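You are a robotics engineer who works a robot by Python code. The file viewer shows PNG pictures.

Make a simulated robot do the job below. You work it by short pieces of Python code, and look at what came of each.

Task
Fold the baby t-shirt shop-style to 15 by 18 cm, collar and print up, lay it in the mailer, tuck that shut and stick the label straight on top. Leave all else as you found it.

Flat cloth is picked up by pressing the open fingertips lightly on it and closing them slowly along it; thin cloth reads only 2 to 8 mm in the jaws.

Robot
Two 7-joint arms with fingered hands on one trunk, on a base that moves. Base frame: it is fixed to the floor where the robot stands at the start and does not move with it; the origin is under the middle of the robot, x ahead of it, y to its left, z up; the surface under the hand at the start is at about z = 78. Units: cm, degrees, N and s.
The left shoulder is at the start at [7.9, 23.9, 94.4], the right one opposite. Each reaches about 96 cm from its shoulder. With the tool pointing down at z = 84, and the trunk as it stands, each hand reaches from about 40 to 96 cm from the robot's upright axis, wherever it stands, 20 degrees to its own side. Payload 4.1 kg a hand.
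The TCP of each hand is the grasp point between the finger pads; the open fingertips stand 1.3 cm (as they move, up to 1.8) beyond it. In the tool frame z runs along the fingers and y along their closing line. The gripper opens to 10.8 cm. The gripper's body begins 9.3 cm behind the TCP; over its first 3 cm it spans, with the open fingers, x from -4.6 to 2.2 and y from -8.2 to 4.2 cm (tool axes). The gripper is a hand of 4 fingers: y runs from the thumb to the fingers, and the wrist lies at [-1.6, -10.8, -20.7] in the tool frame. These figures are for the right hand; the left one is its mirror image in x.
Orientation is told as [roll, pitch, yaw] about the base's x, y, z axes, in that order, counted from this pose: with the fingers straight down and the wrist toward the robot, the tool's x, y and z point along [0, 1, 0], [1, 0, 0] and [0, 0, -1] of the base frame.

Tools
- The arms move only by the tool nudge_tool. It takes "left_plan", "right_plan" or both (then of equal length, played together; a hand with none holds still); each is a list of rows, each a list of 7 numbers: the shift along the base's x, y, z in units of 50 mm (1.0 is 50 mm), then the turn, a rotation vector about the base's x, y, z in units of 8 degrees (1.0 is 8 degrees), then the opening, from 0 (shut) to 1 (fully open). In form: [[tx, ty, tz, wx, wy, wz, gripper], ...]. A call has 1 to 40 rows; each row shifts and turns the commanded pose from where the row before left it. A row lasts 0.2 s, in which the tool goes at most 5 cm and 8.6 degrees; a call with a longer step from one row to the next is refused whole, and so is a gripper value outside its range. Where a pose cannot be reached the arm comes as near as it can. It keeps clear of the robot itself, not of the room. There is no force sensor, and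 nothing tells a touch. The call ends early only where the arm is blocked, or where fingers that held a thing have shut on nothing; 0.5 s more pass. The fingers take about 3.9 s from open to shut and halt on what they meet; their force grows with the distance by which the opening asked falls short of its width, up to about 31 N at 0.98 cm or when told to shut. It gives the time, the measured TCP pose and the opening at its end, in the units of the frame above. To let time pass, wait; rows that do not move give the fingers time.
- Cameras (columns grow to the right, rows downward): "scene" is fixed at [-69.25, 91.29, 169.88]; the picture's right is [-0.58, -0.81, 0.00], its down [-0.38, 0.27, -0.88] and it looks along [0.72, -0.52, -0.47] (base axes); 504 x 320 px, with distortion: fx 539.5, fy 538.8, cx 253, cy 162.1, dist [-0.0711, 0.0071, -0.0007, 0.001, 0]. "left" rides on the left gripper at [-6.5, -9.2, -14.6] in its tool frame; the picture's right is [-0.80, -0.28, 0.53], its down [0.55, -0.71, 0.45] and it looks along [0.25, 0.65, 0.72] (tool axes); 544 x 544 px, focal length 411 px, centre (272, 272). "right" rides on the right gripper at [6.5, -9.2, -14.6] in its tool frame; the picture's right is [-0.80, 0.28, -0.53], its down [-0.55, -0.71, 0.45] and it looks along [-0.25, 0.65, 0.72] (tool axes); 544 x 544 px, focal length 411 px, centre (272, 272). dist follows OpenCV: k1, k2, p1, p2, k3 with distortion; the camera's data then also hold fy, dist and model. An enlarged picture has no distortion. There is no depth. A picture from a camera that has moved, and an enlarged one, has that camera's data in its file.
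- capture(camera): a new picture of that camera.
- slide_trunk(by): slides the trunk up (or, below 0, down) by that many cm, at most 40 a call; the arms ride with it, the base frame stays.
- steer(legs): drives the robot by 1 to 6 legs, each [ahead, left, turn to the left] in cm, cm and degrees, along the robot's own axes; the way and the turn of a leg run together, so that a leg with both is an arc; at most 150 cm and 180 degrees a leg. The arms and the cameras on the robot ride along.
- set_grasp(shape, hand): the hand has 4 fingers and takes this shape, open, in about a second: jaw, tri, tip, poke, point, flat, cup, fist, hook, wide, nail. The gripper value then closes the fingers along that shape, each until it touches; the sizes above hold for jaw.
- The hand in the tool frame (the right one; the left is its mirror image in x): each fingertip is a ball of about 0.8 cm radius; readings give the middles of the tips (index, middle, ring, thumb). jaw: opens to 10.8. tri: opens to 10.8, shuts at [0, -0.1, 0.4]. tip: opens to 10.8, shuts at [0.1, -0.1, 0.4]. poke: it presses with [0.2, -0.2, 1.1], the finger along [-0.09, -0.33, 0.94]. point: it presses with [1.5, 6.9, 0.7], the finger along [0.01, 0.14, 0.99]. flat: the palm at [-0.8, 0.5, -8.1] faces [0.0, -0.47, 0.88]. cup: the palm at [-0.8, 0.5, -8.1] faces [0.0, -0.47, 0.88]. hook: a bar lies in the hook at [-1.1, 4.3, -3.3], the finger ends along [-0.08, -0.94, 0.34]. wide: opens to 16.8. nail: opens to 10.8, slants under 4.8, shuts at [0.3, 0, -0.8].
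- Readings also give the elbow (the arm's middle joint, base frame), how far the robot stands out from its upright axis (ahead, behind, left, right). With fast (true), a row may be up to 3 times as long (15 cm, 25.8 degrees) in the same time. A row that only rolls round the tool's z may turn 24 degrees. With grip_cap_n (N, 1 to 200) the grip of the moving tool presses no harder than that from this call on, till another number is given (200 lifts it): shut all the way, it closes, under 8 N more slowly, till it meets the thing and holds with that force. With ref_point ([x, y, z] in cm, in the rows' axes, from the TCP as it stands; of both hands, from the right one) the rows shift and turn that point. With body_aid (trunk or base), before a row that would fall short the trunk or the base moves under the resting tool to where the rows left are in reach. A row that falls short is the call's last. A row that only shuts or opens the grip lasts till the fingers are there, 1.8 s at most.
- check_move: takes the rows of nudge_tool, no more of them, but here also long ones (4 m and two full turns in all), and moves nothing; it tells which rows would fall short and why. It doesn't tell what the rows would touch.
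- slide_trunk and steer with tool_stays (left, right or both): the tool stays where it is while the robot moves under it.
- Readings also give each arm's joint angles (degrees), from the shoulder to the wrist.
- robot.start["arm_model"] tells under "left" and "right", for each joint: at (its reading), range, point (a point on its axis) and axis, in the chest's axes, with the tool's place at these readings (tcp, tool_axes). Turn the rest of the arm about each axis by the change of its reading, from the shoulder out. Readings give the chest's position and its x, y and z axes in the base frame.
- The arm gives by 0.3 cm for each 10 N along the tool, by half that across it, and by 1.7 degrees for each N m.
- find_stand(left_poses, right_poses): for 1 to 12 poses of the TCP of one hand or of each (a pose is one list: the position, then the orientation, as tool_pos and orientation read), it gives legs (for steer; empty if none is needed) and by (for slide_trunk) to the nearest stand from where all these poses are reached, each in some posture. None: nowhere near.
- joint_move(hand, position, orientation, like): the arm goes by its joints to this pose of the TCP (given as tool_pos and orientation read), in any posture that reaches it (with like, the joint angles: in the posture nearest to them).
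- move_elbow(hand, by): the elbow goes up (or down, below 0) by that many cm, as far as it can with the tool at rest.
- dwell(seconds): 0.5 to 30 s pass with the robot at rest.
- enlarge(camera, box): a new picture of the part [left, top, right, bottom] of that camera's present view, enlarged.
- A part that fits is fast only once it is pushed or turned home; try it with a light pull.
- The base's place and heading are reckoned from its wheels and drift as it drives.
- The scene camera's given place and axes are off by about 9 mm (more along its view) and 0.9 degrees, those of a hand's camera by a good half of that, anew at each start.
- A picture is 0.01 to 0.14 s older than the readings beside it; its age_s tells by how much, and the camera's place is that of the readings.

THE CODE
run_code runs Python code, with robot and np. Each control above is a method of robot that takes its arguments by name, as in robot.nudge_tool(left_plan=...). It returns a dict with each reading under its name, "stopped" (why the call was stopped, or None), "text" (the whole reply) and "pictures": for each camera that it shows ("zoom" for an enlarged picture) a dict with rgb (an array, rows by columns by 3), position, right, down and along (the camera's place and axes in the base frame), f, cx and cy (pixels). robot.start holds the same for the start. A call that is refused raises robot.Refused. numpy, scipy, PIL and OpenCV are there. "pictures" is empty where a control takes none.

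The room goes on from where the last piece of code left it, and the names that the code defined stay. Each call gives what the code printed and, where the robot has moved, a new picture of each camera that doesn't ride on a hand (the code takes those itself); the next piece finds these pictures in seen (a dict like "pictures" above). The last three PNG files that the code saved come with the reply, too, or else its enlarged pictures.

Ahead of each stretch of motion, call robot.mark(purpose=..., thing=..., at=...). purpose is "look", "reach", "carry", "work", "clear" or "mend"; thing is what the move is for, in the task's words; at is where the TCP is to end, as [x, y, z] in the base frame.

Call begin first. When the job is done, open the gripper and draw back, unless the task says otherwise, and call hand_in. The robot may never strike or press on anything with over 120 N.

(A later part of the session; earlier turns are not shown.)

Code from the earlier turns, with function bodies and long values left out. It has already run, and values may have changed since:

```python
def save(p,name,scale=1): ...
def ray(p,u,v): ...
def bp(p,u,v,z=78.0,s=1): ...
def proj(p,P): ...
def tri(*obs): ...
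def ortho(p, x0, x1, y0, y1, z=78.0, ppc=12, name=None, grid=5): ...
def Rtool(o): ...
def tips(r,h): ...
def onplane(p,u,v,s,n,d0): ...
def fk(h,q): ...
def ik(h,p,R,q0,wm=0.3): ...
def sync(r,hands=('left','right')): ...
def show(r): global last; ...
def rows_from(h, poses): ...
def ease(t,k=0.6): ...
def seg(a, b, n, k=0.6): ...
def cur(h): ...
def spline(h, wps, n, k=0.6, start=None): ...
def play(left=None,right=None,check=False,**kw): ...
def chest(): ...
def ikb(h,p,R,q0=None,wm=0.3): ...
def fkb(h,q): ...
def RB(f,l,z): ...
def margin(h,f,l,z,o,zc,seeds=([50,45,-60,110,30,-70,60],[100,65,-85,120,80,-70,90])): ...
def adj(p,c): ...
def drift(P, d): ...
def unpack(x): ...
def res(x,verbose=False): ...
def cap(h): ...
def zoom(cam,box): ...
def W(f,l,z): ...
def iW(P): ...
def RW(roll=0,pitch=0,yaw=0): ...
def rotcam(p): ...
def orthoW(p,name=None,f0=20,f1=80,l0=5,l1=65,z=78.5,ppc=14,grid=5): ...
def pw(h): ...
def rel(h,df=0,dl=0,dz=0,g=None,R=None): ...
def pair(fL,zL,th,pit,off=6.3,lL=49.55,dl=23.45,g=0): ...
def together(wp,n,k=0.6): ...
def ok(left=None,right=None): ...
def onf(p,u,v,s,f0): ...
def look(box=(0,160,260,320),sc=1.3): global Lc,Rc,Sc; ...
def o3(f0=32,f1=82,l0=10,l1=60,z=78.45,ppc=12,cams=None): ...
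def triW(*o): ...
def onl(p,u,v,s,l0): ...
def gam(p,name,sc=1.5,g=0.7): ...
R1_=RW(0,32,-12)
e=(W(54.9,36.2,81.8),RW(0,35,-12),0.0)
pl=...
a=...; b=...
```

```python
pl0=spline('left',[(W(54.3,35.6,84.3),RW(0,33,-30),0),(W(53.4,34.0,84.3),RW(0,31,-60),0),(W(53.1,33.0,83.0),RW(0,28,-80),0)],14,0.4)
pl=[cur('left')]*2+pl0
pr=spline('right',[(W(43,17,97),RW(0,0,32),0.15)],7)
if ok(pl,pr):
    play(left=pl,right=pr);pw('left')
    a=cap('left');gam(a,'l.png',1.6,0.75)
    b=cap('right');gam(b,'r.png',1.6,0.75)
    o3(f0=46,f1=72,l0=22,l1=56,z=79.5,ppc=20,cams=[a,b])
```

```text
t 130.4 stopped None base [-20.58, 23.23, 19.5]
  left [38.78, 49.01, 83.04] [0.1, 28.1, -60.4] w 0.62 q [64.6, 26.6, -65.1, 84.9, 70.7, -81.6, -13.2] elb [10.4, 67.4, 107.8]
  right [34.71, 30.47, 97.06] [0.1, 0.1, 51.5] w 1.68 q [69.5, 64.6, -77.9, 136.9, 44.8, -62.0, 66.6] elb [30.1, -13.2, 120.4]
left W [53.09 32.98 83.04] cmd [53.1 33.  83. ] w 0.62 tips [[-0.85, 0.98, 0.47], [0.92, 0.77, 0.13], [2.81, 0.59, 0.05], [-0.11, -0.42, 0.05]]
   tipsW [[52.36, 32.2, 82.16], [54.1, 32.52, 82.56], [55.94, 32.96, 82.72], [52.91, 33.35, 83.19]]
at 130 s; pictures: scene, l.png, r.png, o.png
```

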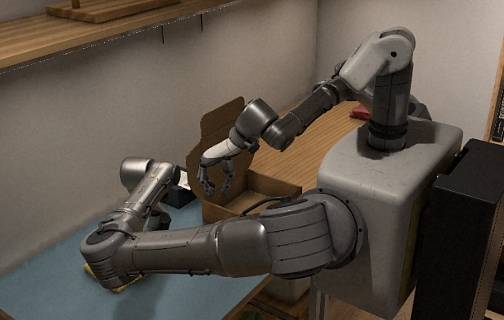

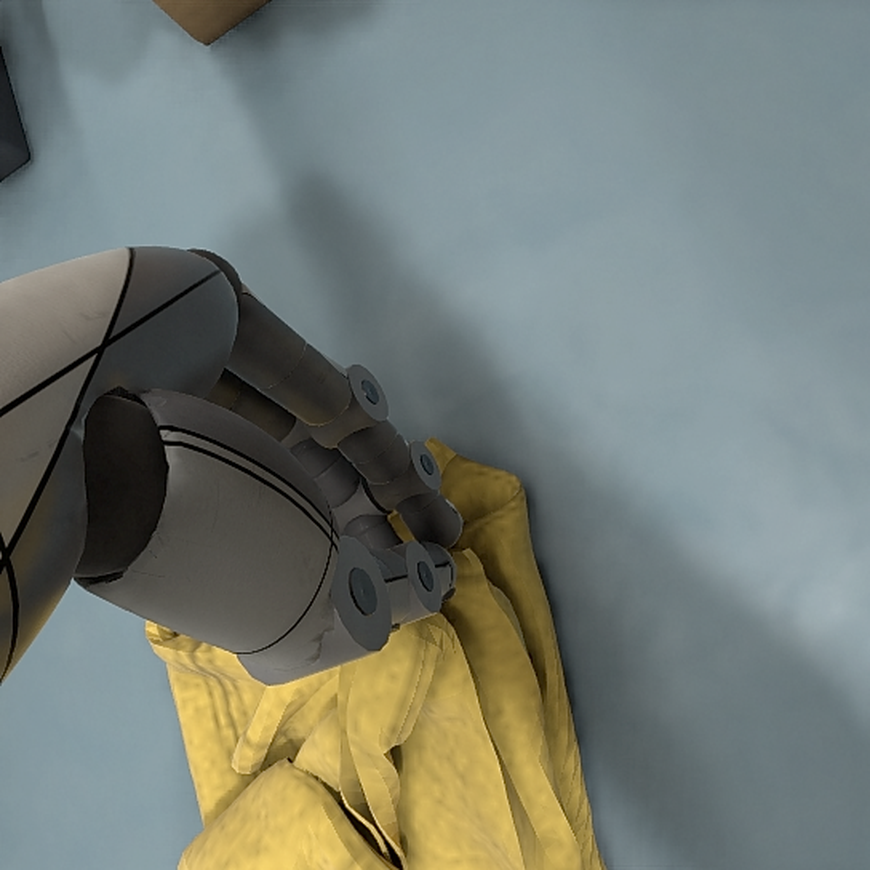

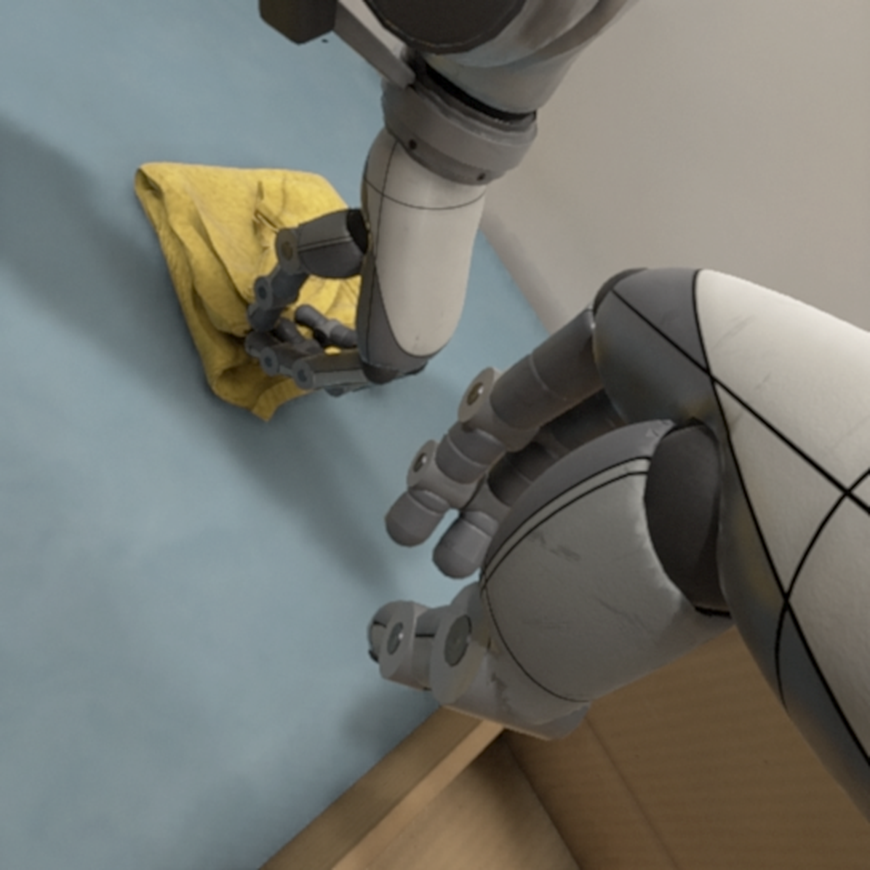

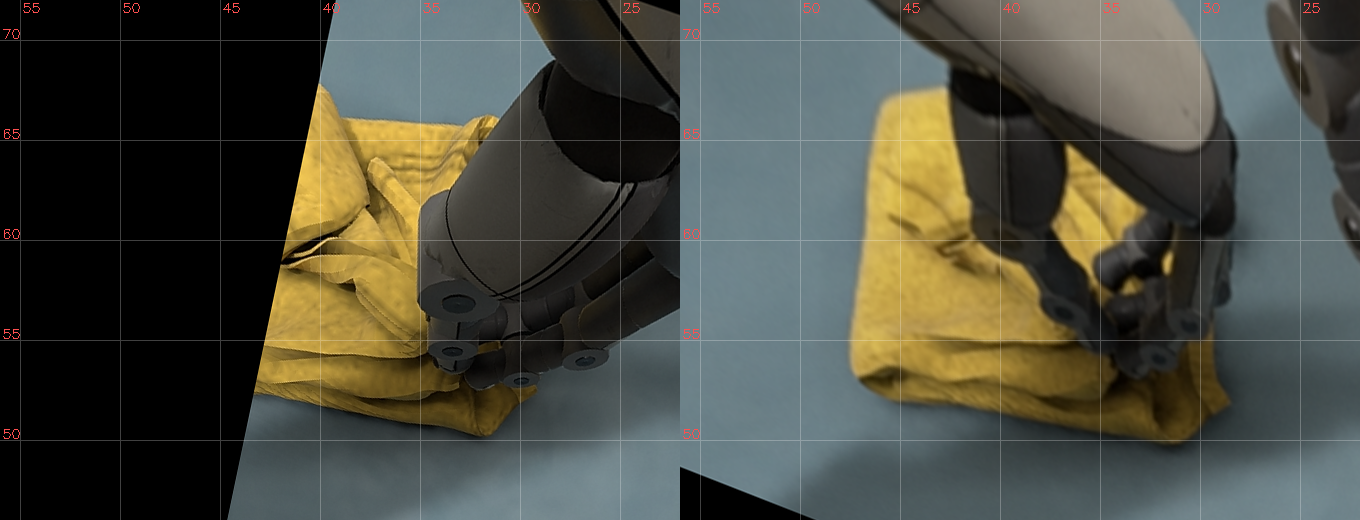

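```python
p1=(W(52.7,33.0,81.7),RW(0,26,-82),0)
p2=(W(52.6,32.0,82.0),RW(0,20,-84),0.15)
pl=seg(cur('left'),p1,3,0.3)+seg(p1,p2,5,0)
pl+=spline('left',[(W(52.8,31.2,84.5),RW(0,14,-86),0.2),(W(56,35,88),RW(0,4,-90),0.3),(W(62,43,86.5),RW(0,-8,-90),0.4)],13,0.5,start=p2)
if ok(pl):
    play(left=pl);pw('left')
    a=cap('left');gam(a,'l.png',1.8,0.75)
    b=zoom('right',[65,80,265,280]);gam(b,'r.png',1.8,0.75)
    o3(f0=46,f1=72,l0=22,l1=56,z=79.8,ppc=20,cams=[a,b])
```

```text
t 135.7 stopped None base [-20.58, 23.23, 19.5]
  left [43.78, 61.45, 86.54] [0.0, -7.8, -70.4] w 4.17 q [58.2, 34.7, -40.6, 64.4, 99.0, -75.2, -63.0] elb [6.0, 72.8, 107.2]
  right [34.69, 30.52, 97.07] [0.0, 0.1, 51.5] w 1.68 q [69.5, 64.6, -77.9, 136.9, 44.8, -62.0, 66.6] elb [30.1, -13.2, 120.4]
left W [62.01 42.99 86.54] cmd [62.  43.  86.5] w 4.17 tips [[-0.92, 2.84, 0.44], [0.86, 2.87, 0.54], [2.71, 3.0, 0.11], [0.18, -3.02, 0.33]]
   tipsW [[61.08, 40.12, 86.49], [62.86, 40.07, 86.39], [64.71, 39.99, 86.84], [62.2, 45.93, 85.8]]
at 136 s; pictures: scene, l.png, r.png, o.png
```

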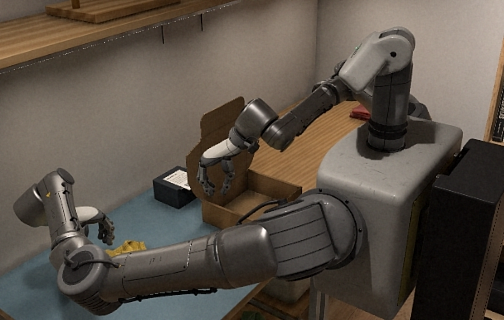

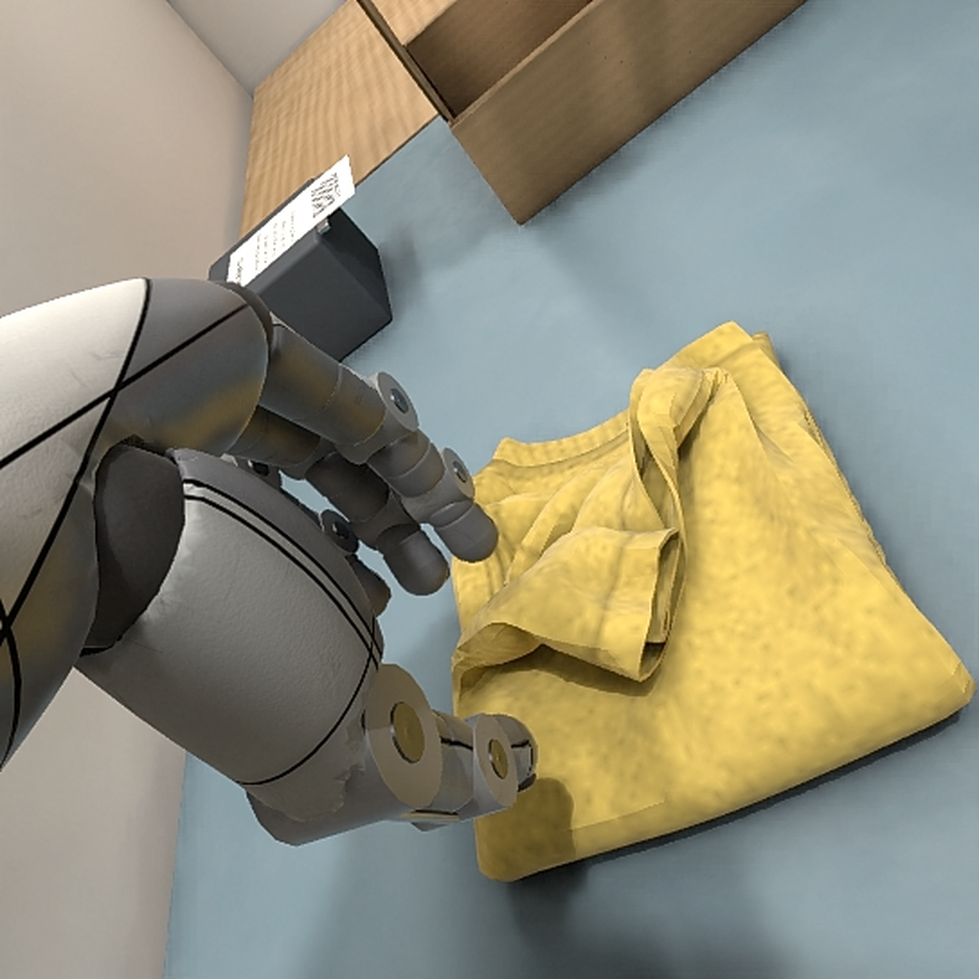

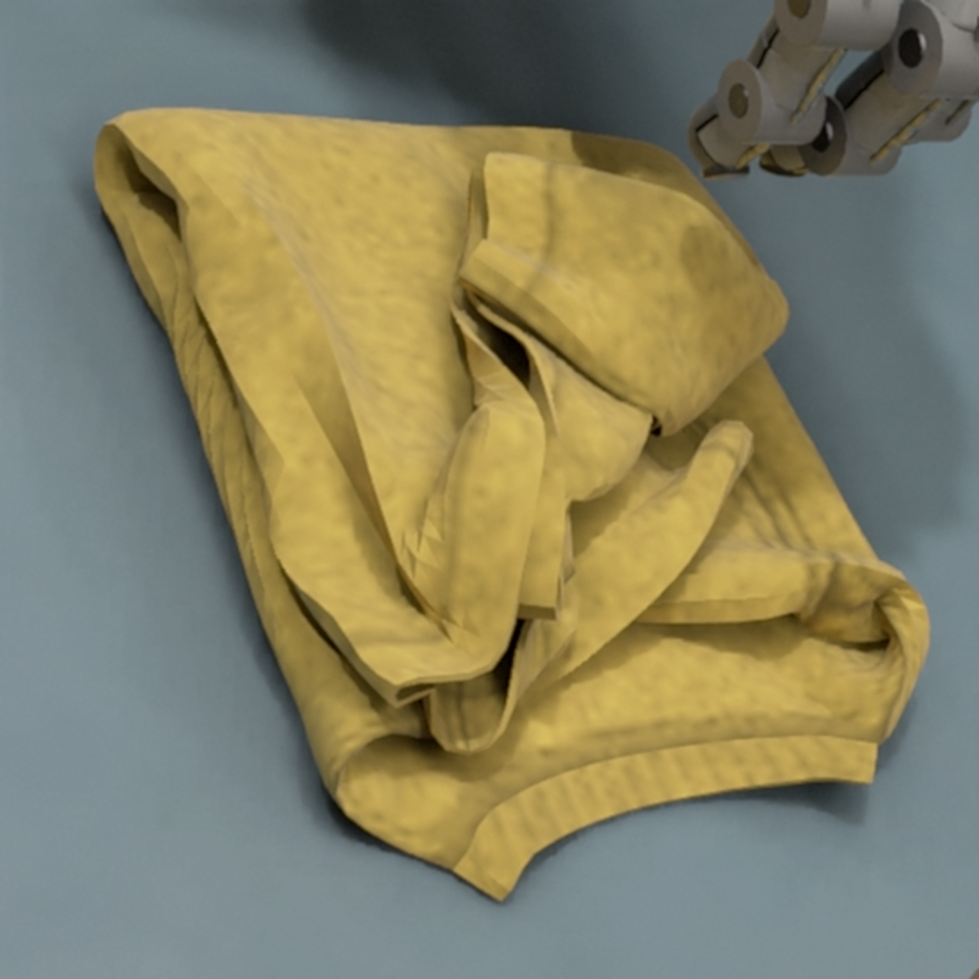

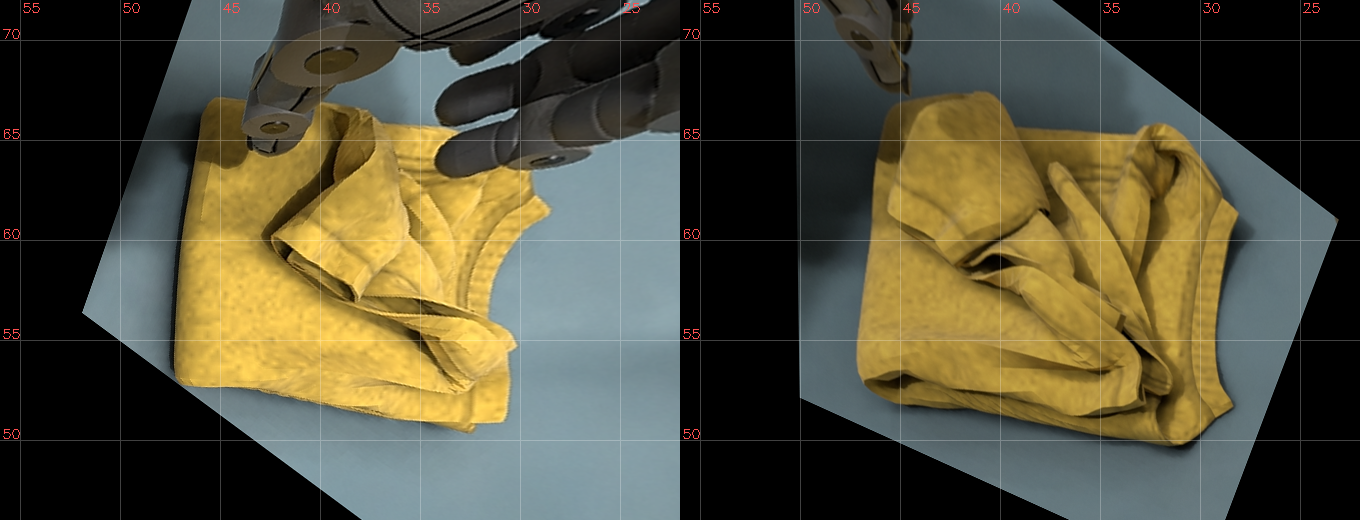

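```python
for n,u,v in (('fold corner',(643,680),(488,153)),('seam corner',(672,529),(460,280)),('mid',(660,560),(485,240)),('crease out',(456,660),(787,315)),('crease in',(545,555),(660,432)),('near corner',(728,322),(397,700)),('nearfold',(970,685),(105,128)),('collar far',(503,438),(874,782))):
    print(n,triW((a,*u,1.8),(b,*v,1.8)))
a2=zoom('left',[240,270,420,420]);gam(a2,'l.png',1.8,0.75)
```

```text
fold corner (array([59.54, 43.78, 81.93]), [0.06, 0.06])
seam corner (array([56.7 , 40.26, 82.37]), [0.11, 0.11])
mid (array([57.54, 41.05, 82.55]), [0.01, 0.01])
crease out (array([65.44, 39.16, 81.35]), [0.0, 0.0])
crease in (array([60.97, 37.03, 80.76]), [0.33, 0.33])
near corner (array([51.25, 32.26, 81.01]), [0.06, 0.06])
nearfold (array([52.86, 46.84, 79.63]), [0.0, 0.0])
collar far (array([61.54, 28.13, 79.58]), [0.05, 0.05])
at 136 s; pictures: l.png
```

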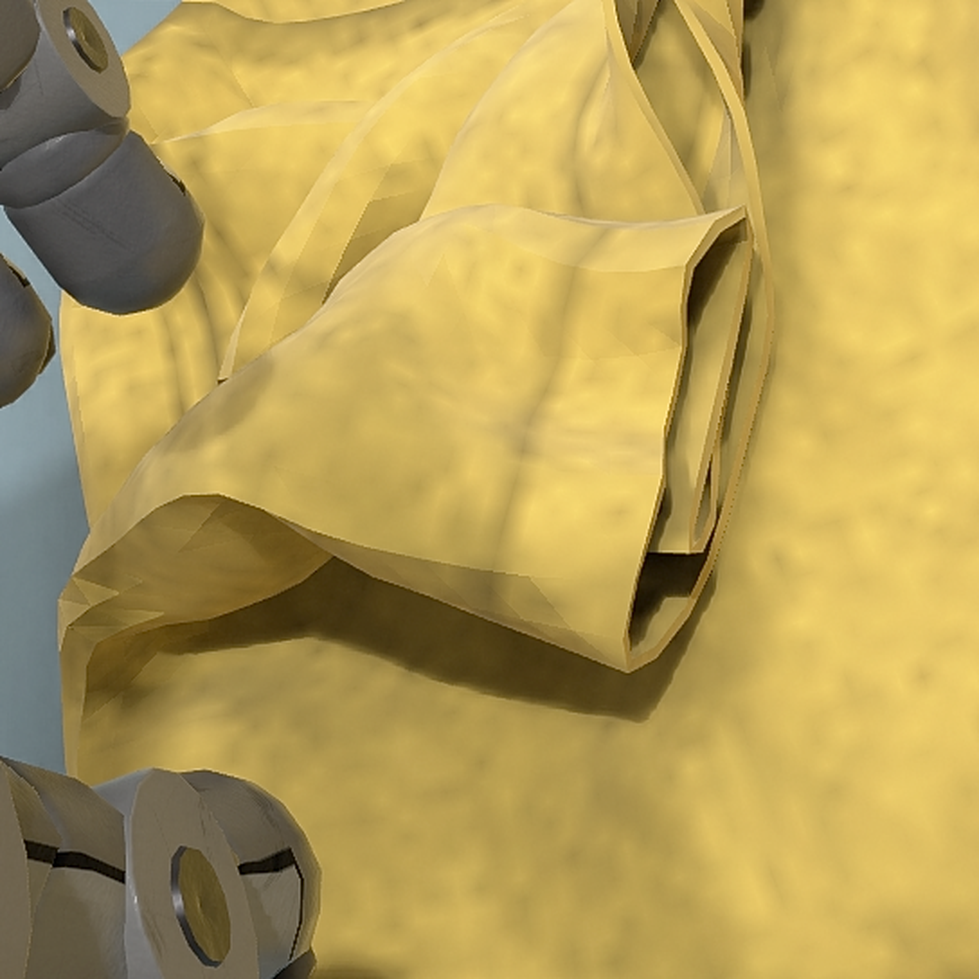

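```python
Rg=RW(0,-35,-90)
pl=spline('left',[(W(60.4,44.6,84.6),RW(0,-30,-90),0.27),(W(60.1,44.1,82.6),Rg,0.27),(W(60.0,41.8,82.3),Rg,0.27)],12,0.4)
e=(W(60.0,41.6,82.3),Rg,0.0)
pl+=seg(pl[-1],e,7,0)+[e]*2
robot.mark(purpose='mend',thing='baby t-shirt',at=list(map(float,e[0])))
if ok(pl):
    play(left=pl);pw('left')
    a=zoom('left',[200,230,460,490]);gam(a,'l.png',1.6,0.75)
    b=zoom('right',[65,80,265,280]);gam(b,'r.png',1.6,0.75)
```

```text
t 141.1 stopped None base [-20.58, 23.23, 19.5]
  left [42.41, 59.48, 82.34] [-0.2, -35.2, -70.2] w 0.31 q [50.3, 29.1, -26.5, 48.6, 116.2, -78.8, -86.5] elb [4.4, 70.6, 101.8]
  right [34.69, 30.53, 97.07] [0.0, 0.1, 51.5] w 1.68 q [69.5, 64.7, -77.9, 136.9, 44.9, -62.0, 66.6] elb [30.1, -13.2, 120.4]
left W [60.05 41.6  82.34] cmd [60.  41.6 82.3] w 0.31 tips [[-0.88, 0.99, 0.37], [1.0, 0.62, 0.18], [2.67, 0.42, 0.1], [-0.27, -0.23, 0.13]]
   tipsW [[59.17, 40.58, 82.61], [61.05, 40.99, 82.55], [62.72, 41.19, 82.49], [59.78, 41.71, 82.1]]
at 141 s; pictures: scene, l.png, r.png
```

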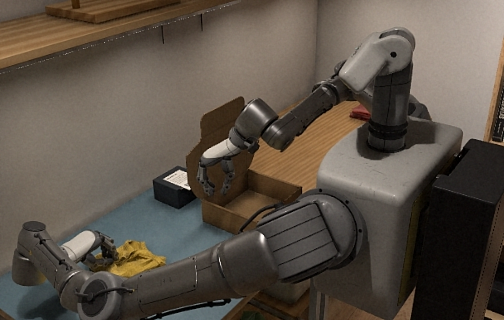

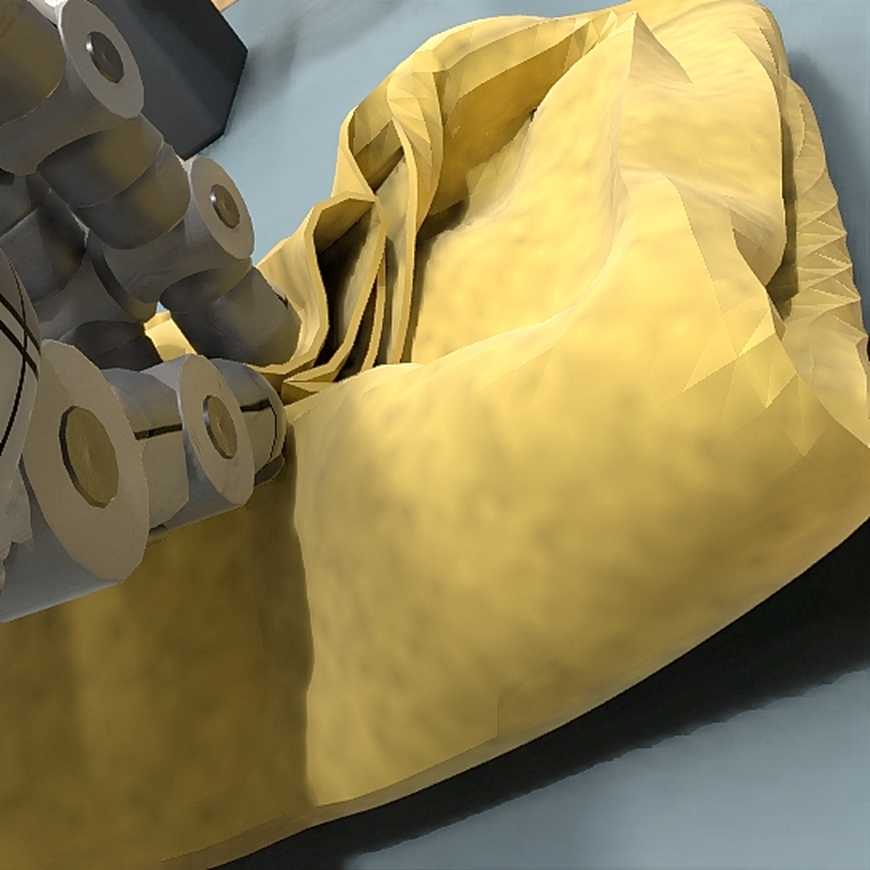

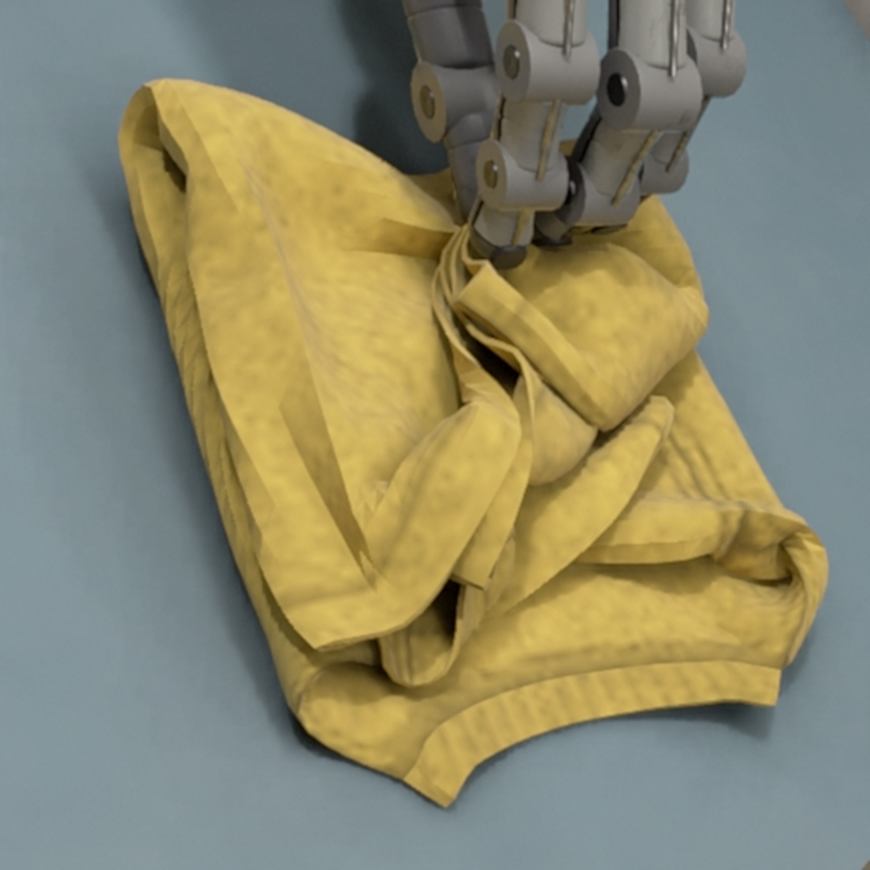

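```python
a=zoom('left',[250,310,340,400]);gam(a,'l.png',1.6,0.75)
b=zoom('right',[140,105,230,165]);gam(b,'r.png',1.6,0.75)
c=zoom('scene',[80,230,170,290]);gam(c,'z2.png',2.2,0.8)
```

```text
at 141 s; pictures: l.png, r.png, z2.png
```

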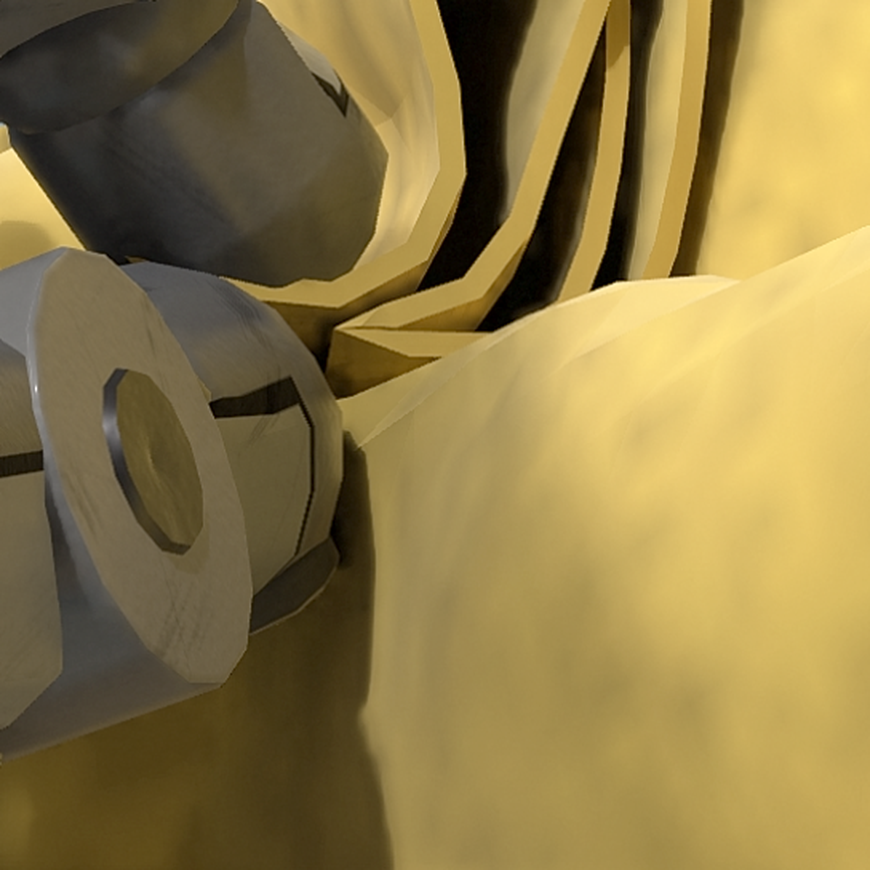

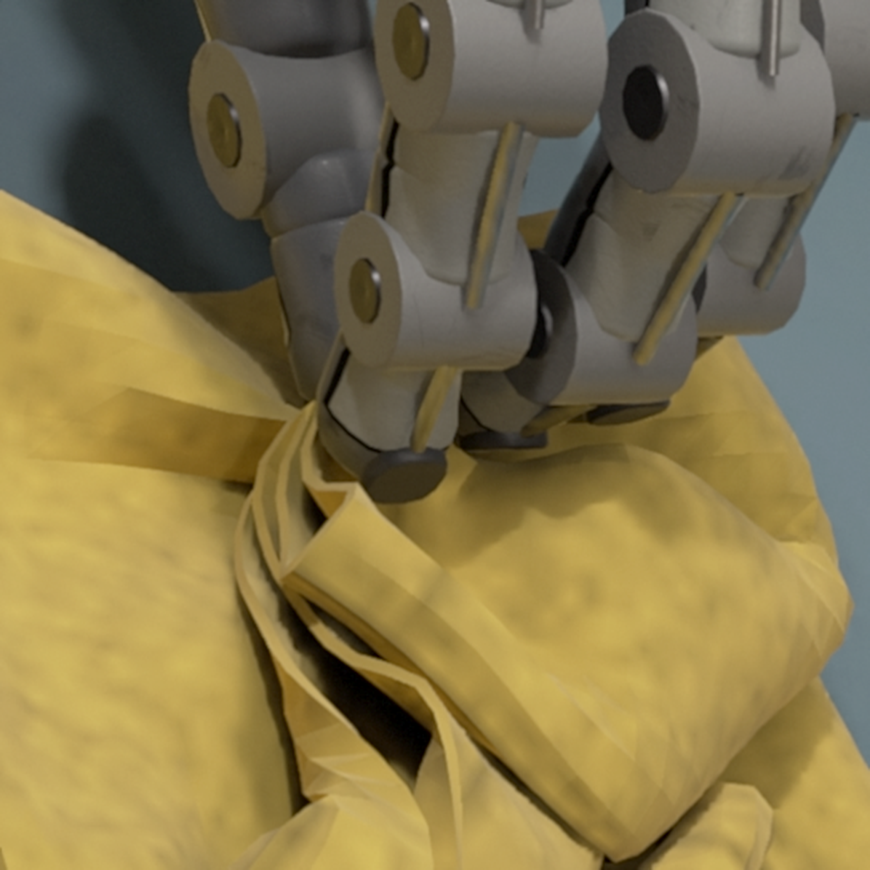

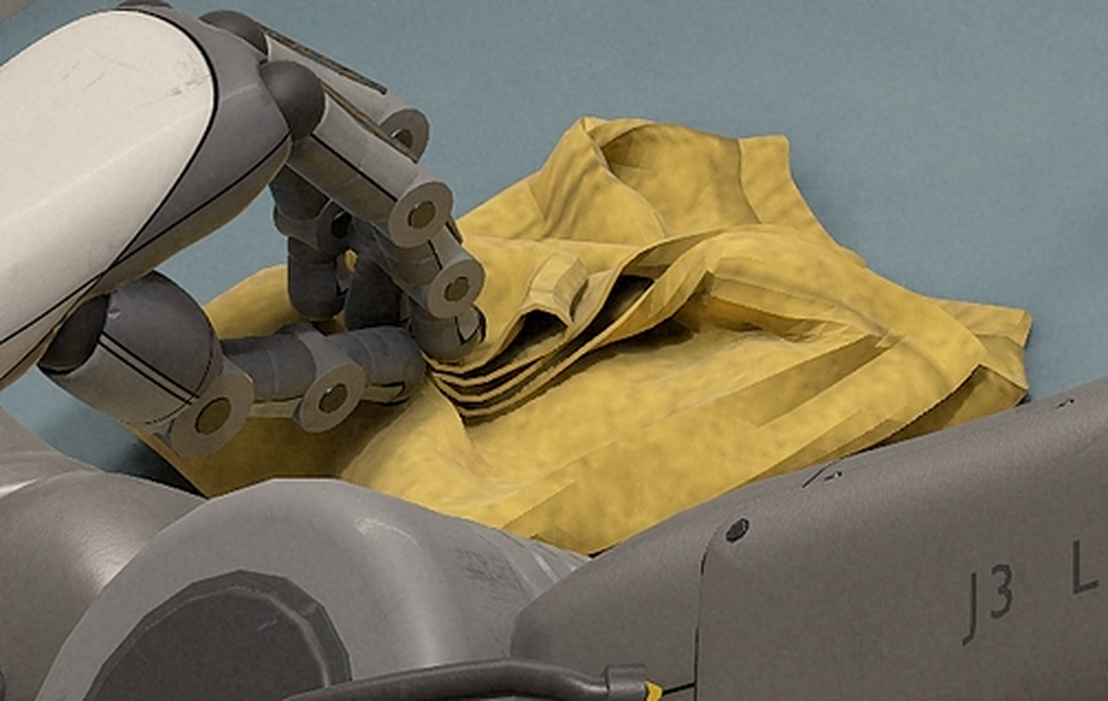

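```python
pl=spline('left',[(W(60.3,41.2,84.2),RW(0,-25,-88),0),(W(61.3,39.3,85.4),RW(0,-10,-84),0)],7,0.4)
if ok(pl):
    play(left=pl);pw('left')
    a=cap('left');gam(a,'l.png',1.6,0.75)
    b=zoom('right',[65,60,285,280]);gam(b,'r.png',1.6,0.75)
```

```text
t 143.0 stopped None base [-20.58, 23.23, 19.5]
  left [44.4, 57.66, 85.46] [0.2, -10.2, -64.3] w 0.27 q [55.4, 35.1, -43.2, 71.9, 96.9, -65.5, -53.7] elb [4.8, 73.0, 105.6]
  right [34.7, 30.51, 97.06] [0.1, 0.1, 51.5] w 1.68 q [69.5, 64.6, -77.9, 136.9, 44.9, -62.0, 66.6] elb [30.1, -13.2, 120.4]
left W [61.31 39.21 85.46] cmd [61.3 39.3 85.4] w 0.27 tips [[-0.88, 0.91, 0.47], [0.98, 0.45, 0.23], [2.67, 0.42, 0.1], [-0.27, -0.23, 0.13]]
   tipsW [[60.53, 38.15, 85.16], [62.33, 38.83, 85.32], [64.01, 39.06, 85.45], [61.02, 39.39, 85.29]]
at 143 s; pictures: scene, l.png, r.png
```

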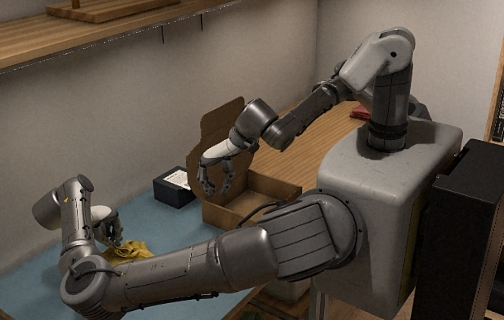

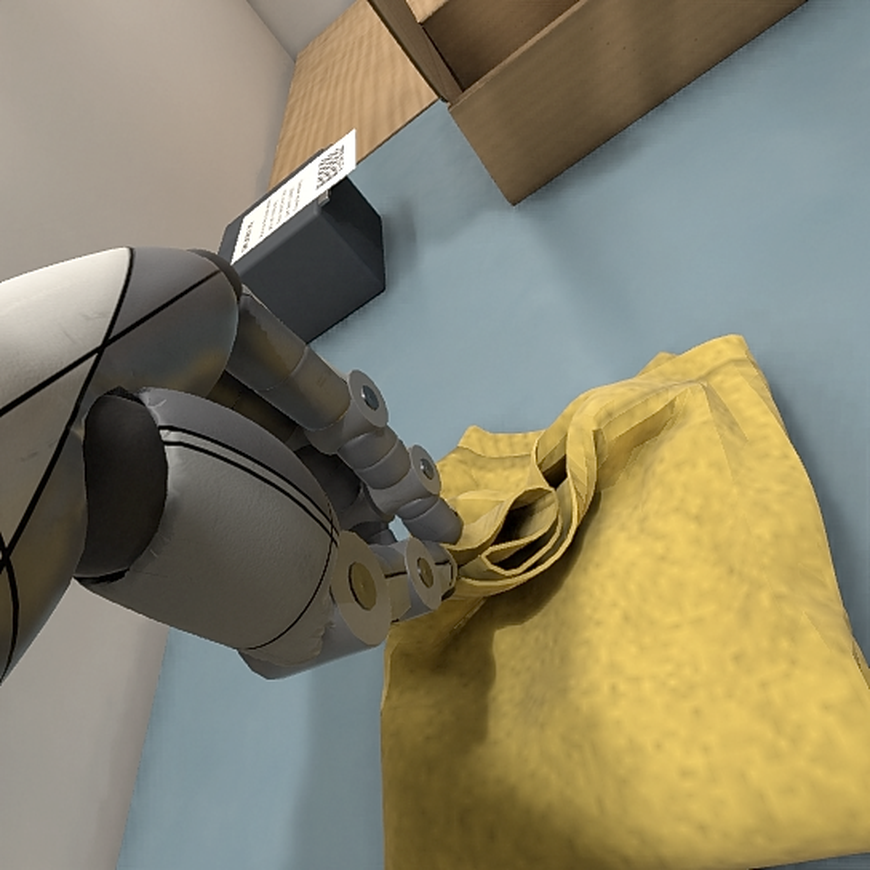

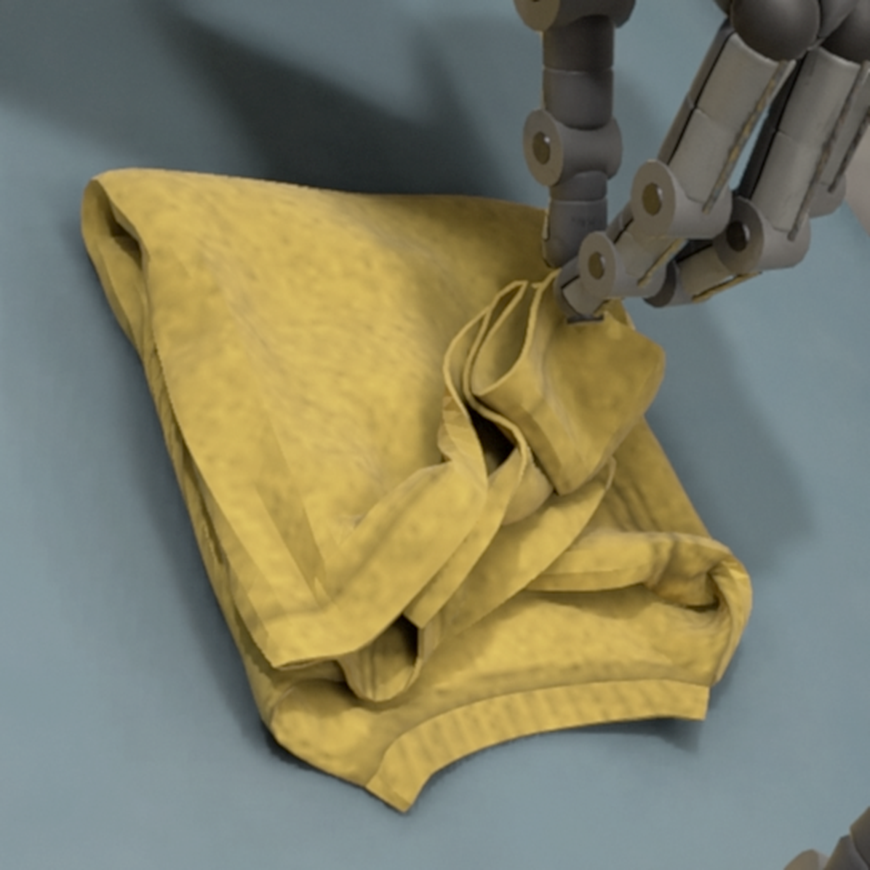

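```python
pl=spline('left',[(W(63.0,36.2,85.6),RW(0,8,-84),0),(W(64.3,33.8,84.3),RW(0,22,-86),0),(W(64.6,33.0,82.8),RW(0,28,-88),0)],11,0.4)
if ok(pl):
    play(left=pl);pw('left')
    a=cap('left');gam(a,'l.png',1.6,0.75)
    b=zoom('right',[65,60,285,280]);gam(b,'r.png',1.6,0.75)
    o3(f0=46,f1=72,l0=22,l1=56,z=79.8,ppc=20,cams=[a,b])
```

```text
t 147.4 stopped None base [-20.58, 23.23, 19.5]
  left [49.97, 52.82, 82.8] [0.1, 28.0, -68.3] w 0.0 q [77.8, 6.2, -64.1, 29.0, 80.6, -76.5, -53.4] elb [17.1, 53.2, 112.7]
  right [34.7, 30.47, 97.07] [0.1, 0.1, 51.5] w 1.68 q [69.5, 64.6, -77.9, 137.0, 44.8, -62.1, 66.6] elb [30.2, -13.2, 120.4]
left W [64.91 32.77 82.8 ] cmd [64.6 33.  82.8] w 0.0 tips [[-0.88, 0.91, 0.47], [1.01, 0.38, 0.21], [2.72, 0.19, 0.18], [-0.27, -0.23, 0.13]]
   tipsW [[64.05, 32.16, 81.96], [65.93, 32.57, 82.44], [67.63, 32.78, 82.56], [64.63, 33.03, 82.79]]
at 147 s; pictures: scene, l.png, r.png, o.png
```

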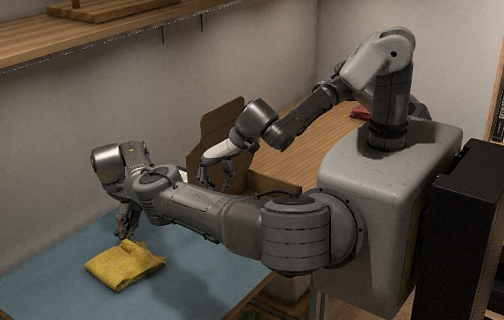

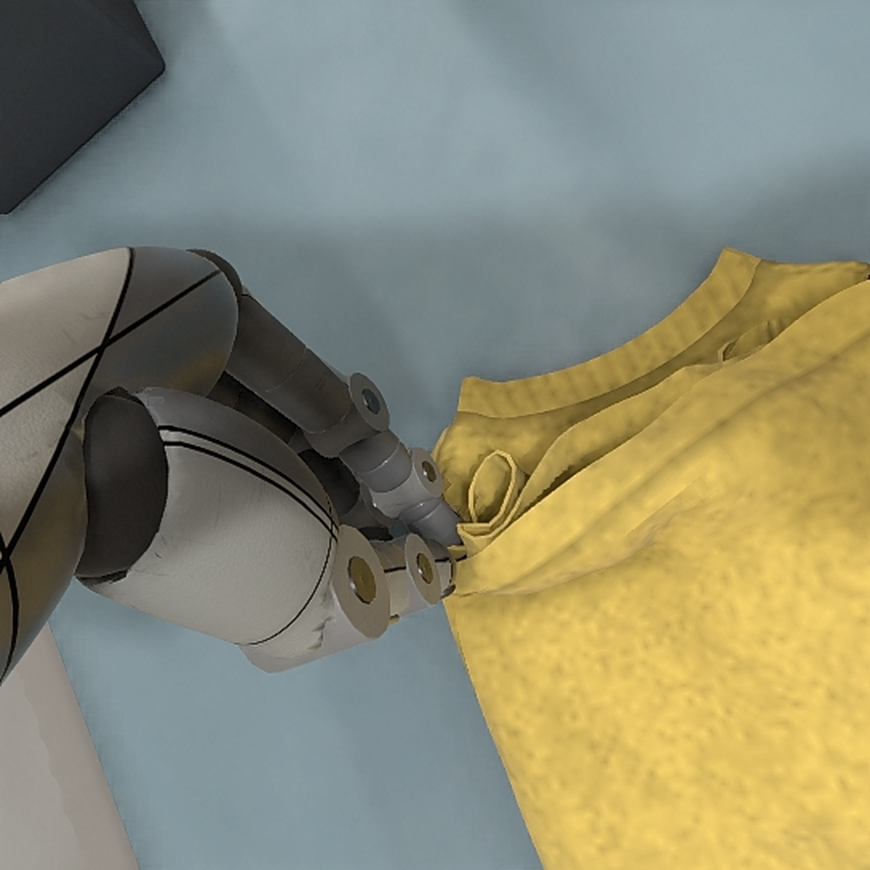

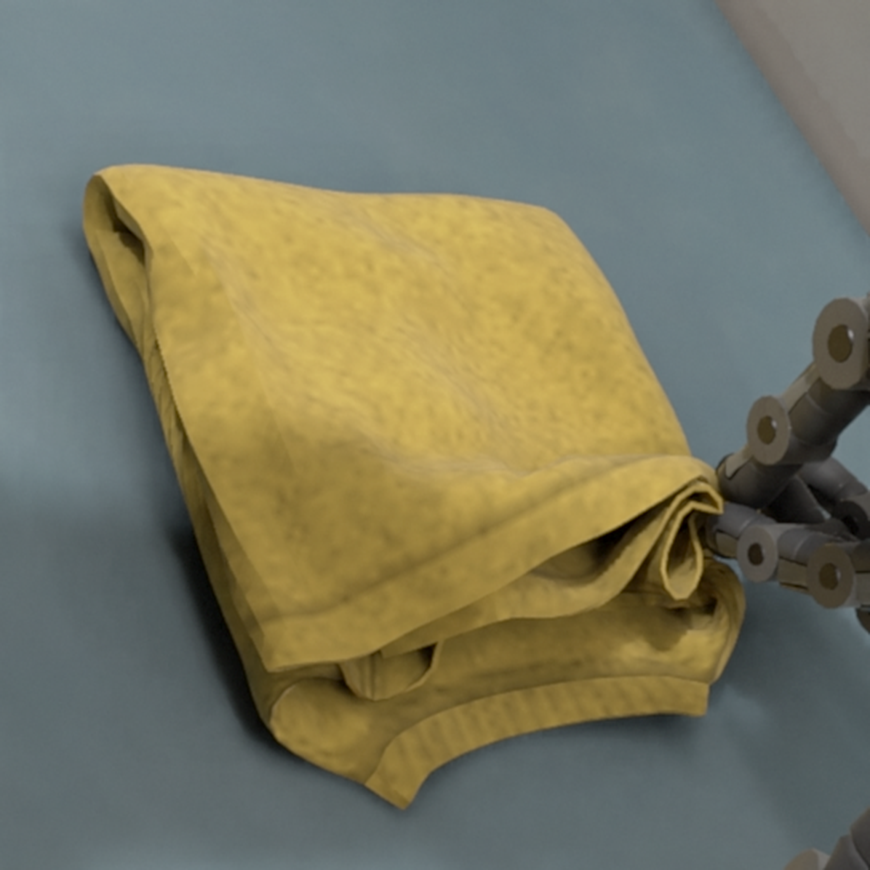

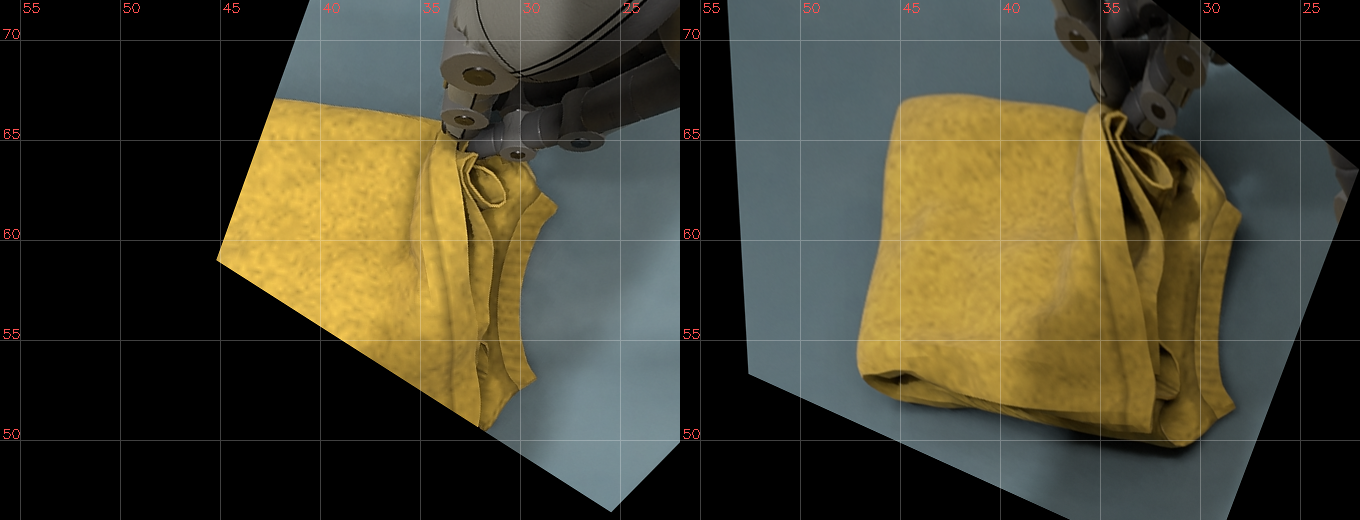

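```python
p1=(W(64.4,33.0,81.8),RW(0,24,-88),0)
p2=(W(64.4,32.1,82.1),RW(0,18,-88),0.15)
pl=seg(cur('left'),p1,3,0.3)+seg(p1,p2,5,0)
pl+=spline('left',[(W(64.2,31.4,84.6),RW(0,12,-89),0.2),(W(62.5,37,88.5),RW(0,0,-92),0.3),(W(60,45.5,86.5),RW(0,-15,-96),0.4)],14,0.5,start=p2)
robot.mark(purpose='reach',thing='folded t-shirt',at=list(map(float,W(59.5,44,80.5))))
if ok(pl):
    play(left=pl);pw('left')
    a=cap('left');gam(a,'l.png',1.8,0.8)
    b=zoom('right',[65,80,265,280]);gam(b,'r.png',1.8,0.8)
    o3(f0=46,f1=72,l0=22,l1=56,z=79.5,ppc=20,cams=[a,b])
```

```text
t 152.3 stopped None base [-20.58, 23.23, 19.5]
  left [41.08, 63.12, 86.51] [0.1, -15.3, -76.2] w 4.25 q [56.3, 37.1, -38.0, 61.4, 108.6, -79.9, -74.2] elb [4.4, 74.2, 106.9]
  right [34.68, 30.55, 97.07] [0.0, 0.1, 51.5] w 1.68 q [69.5, 64.7, -77.9, 136.9, 44.9, -62.0, 66.6] elb [30.1, -13.2, 120.4]
left W [60.03 45.47 86.51] cmd [60.  45.5 86.5] w 4.25 tips [[-0.91, 2.96, 0.4], [0.98, 2.89, 0.36], [2.83, 3.0, -0.08], [0.21, -2.9, 0.25]]
   tipsW [[58.82, 42.62, 86.9], [60.71, 42.5, 86.93], [62.55, 42.32, 87.38], [60.53, 48.17, 85.5]]
at 152 s; pictures: scene, l.png, r.png, o.png
```

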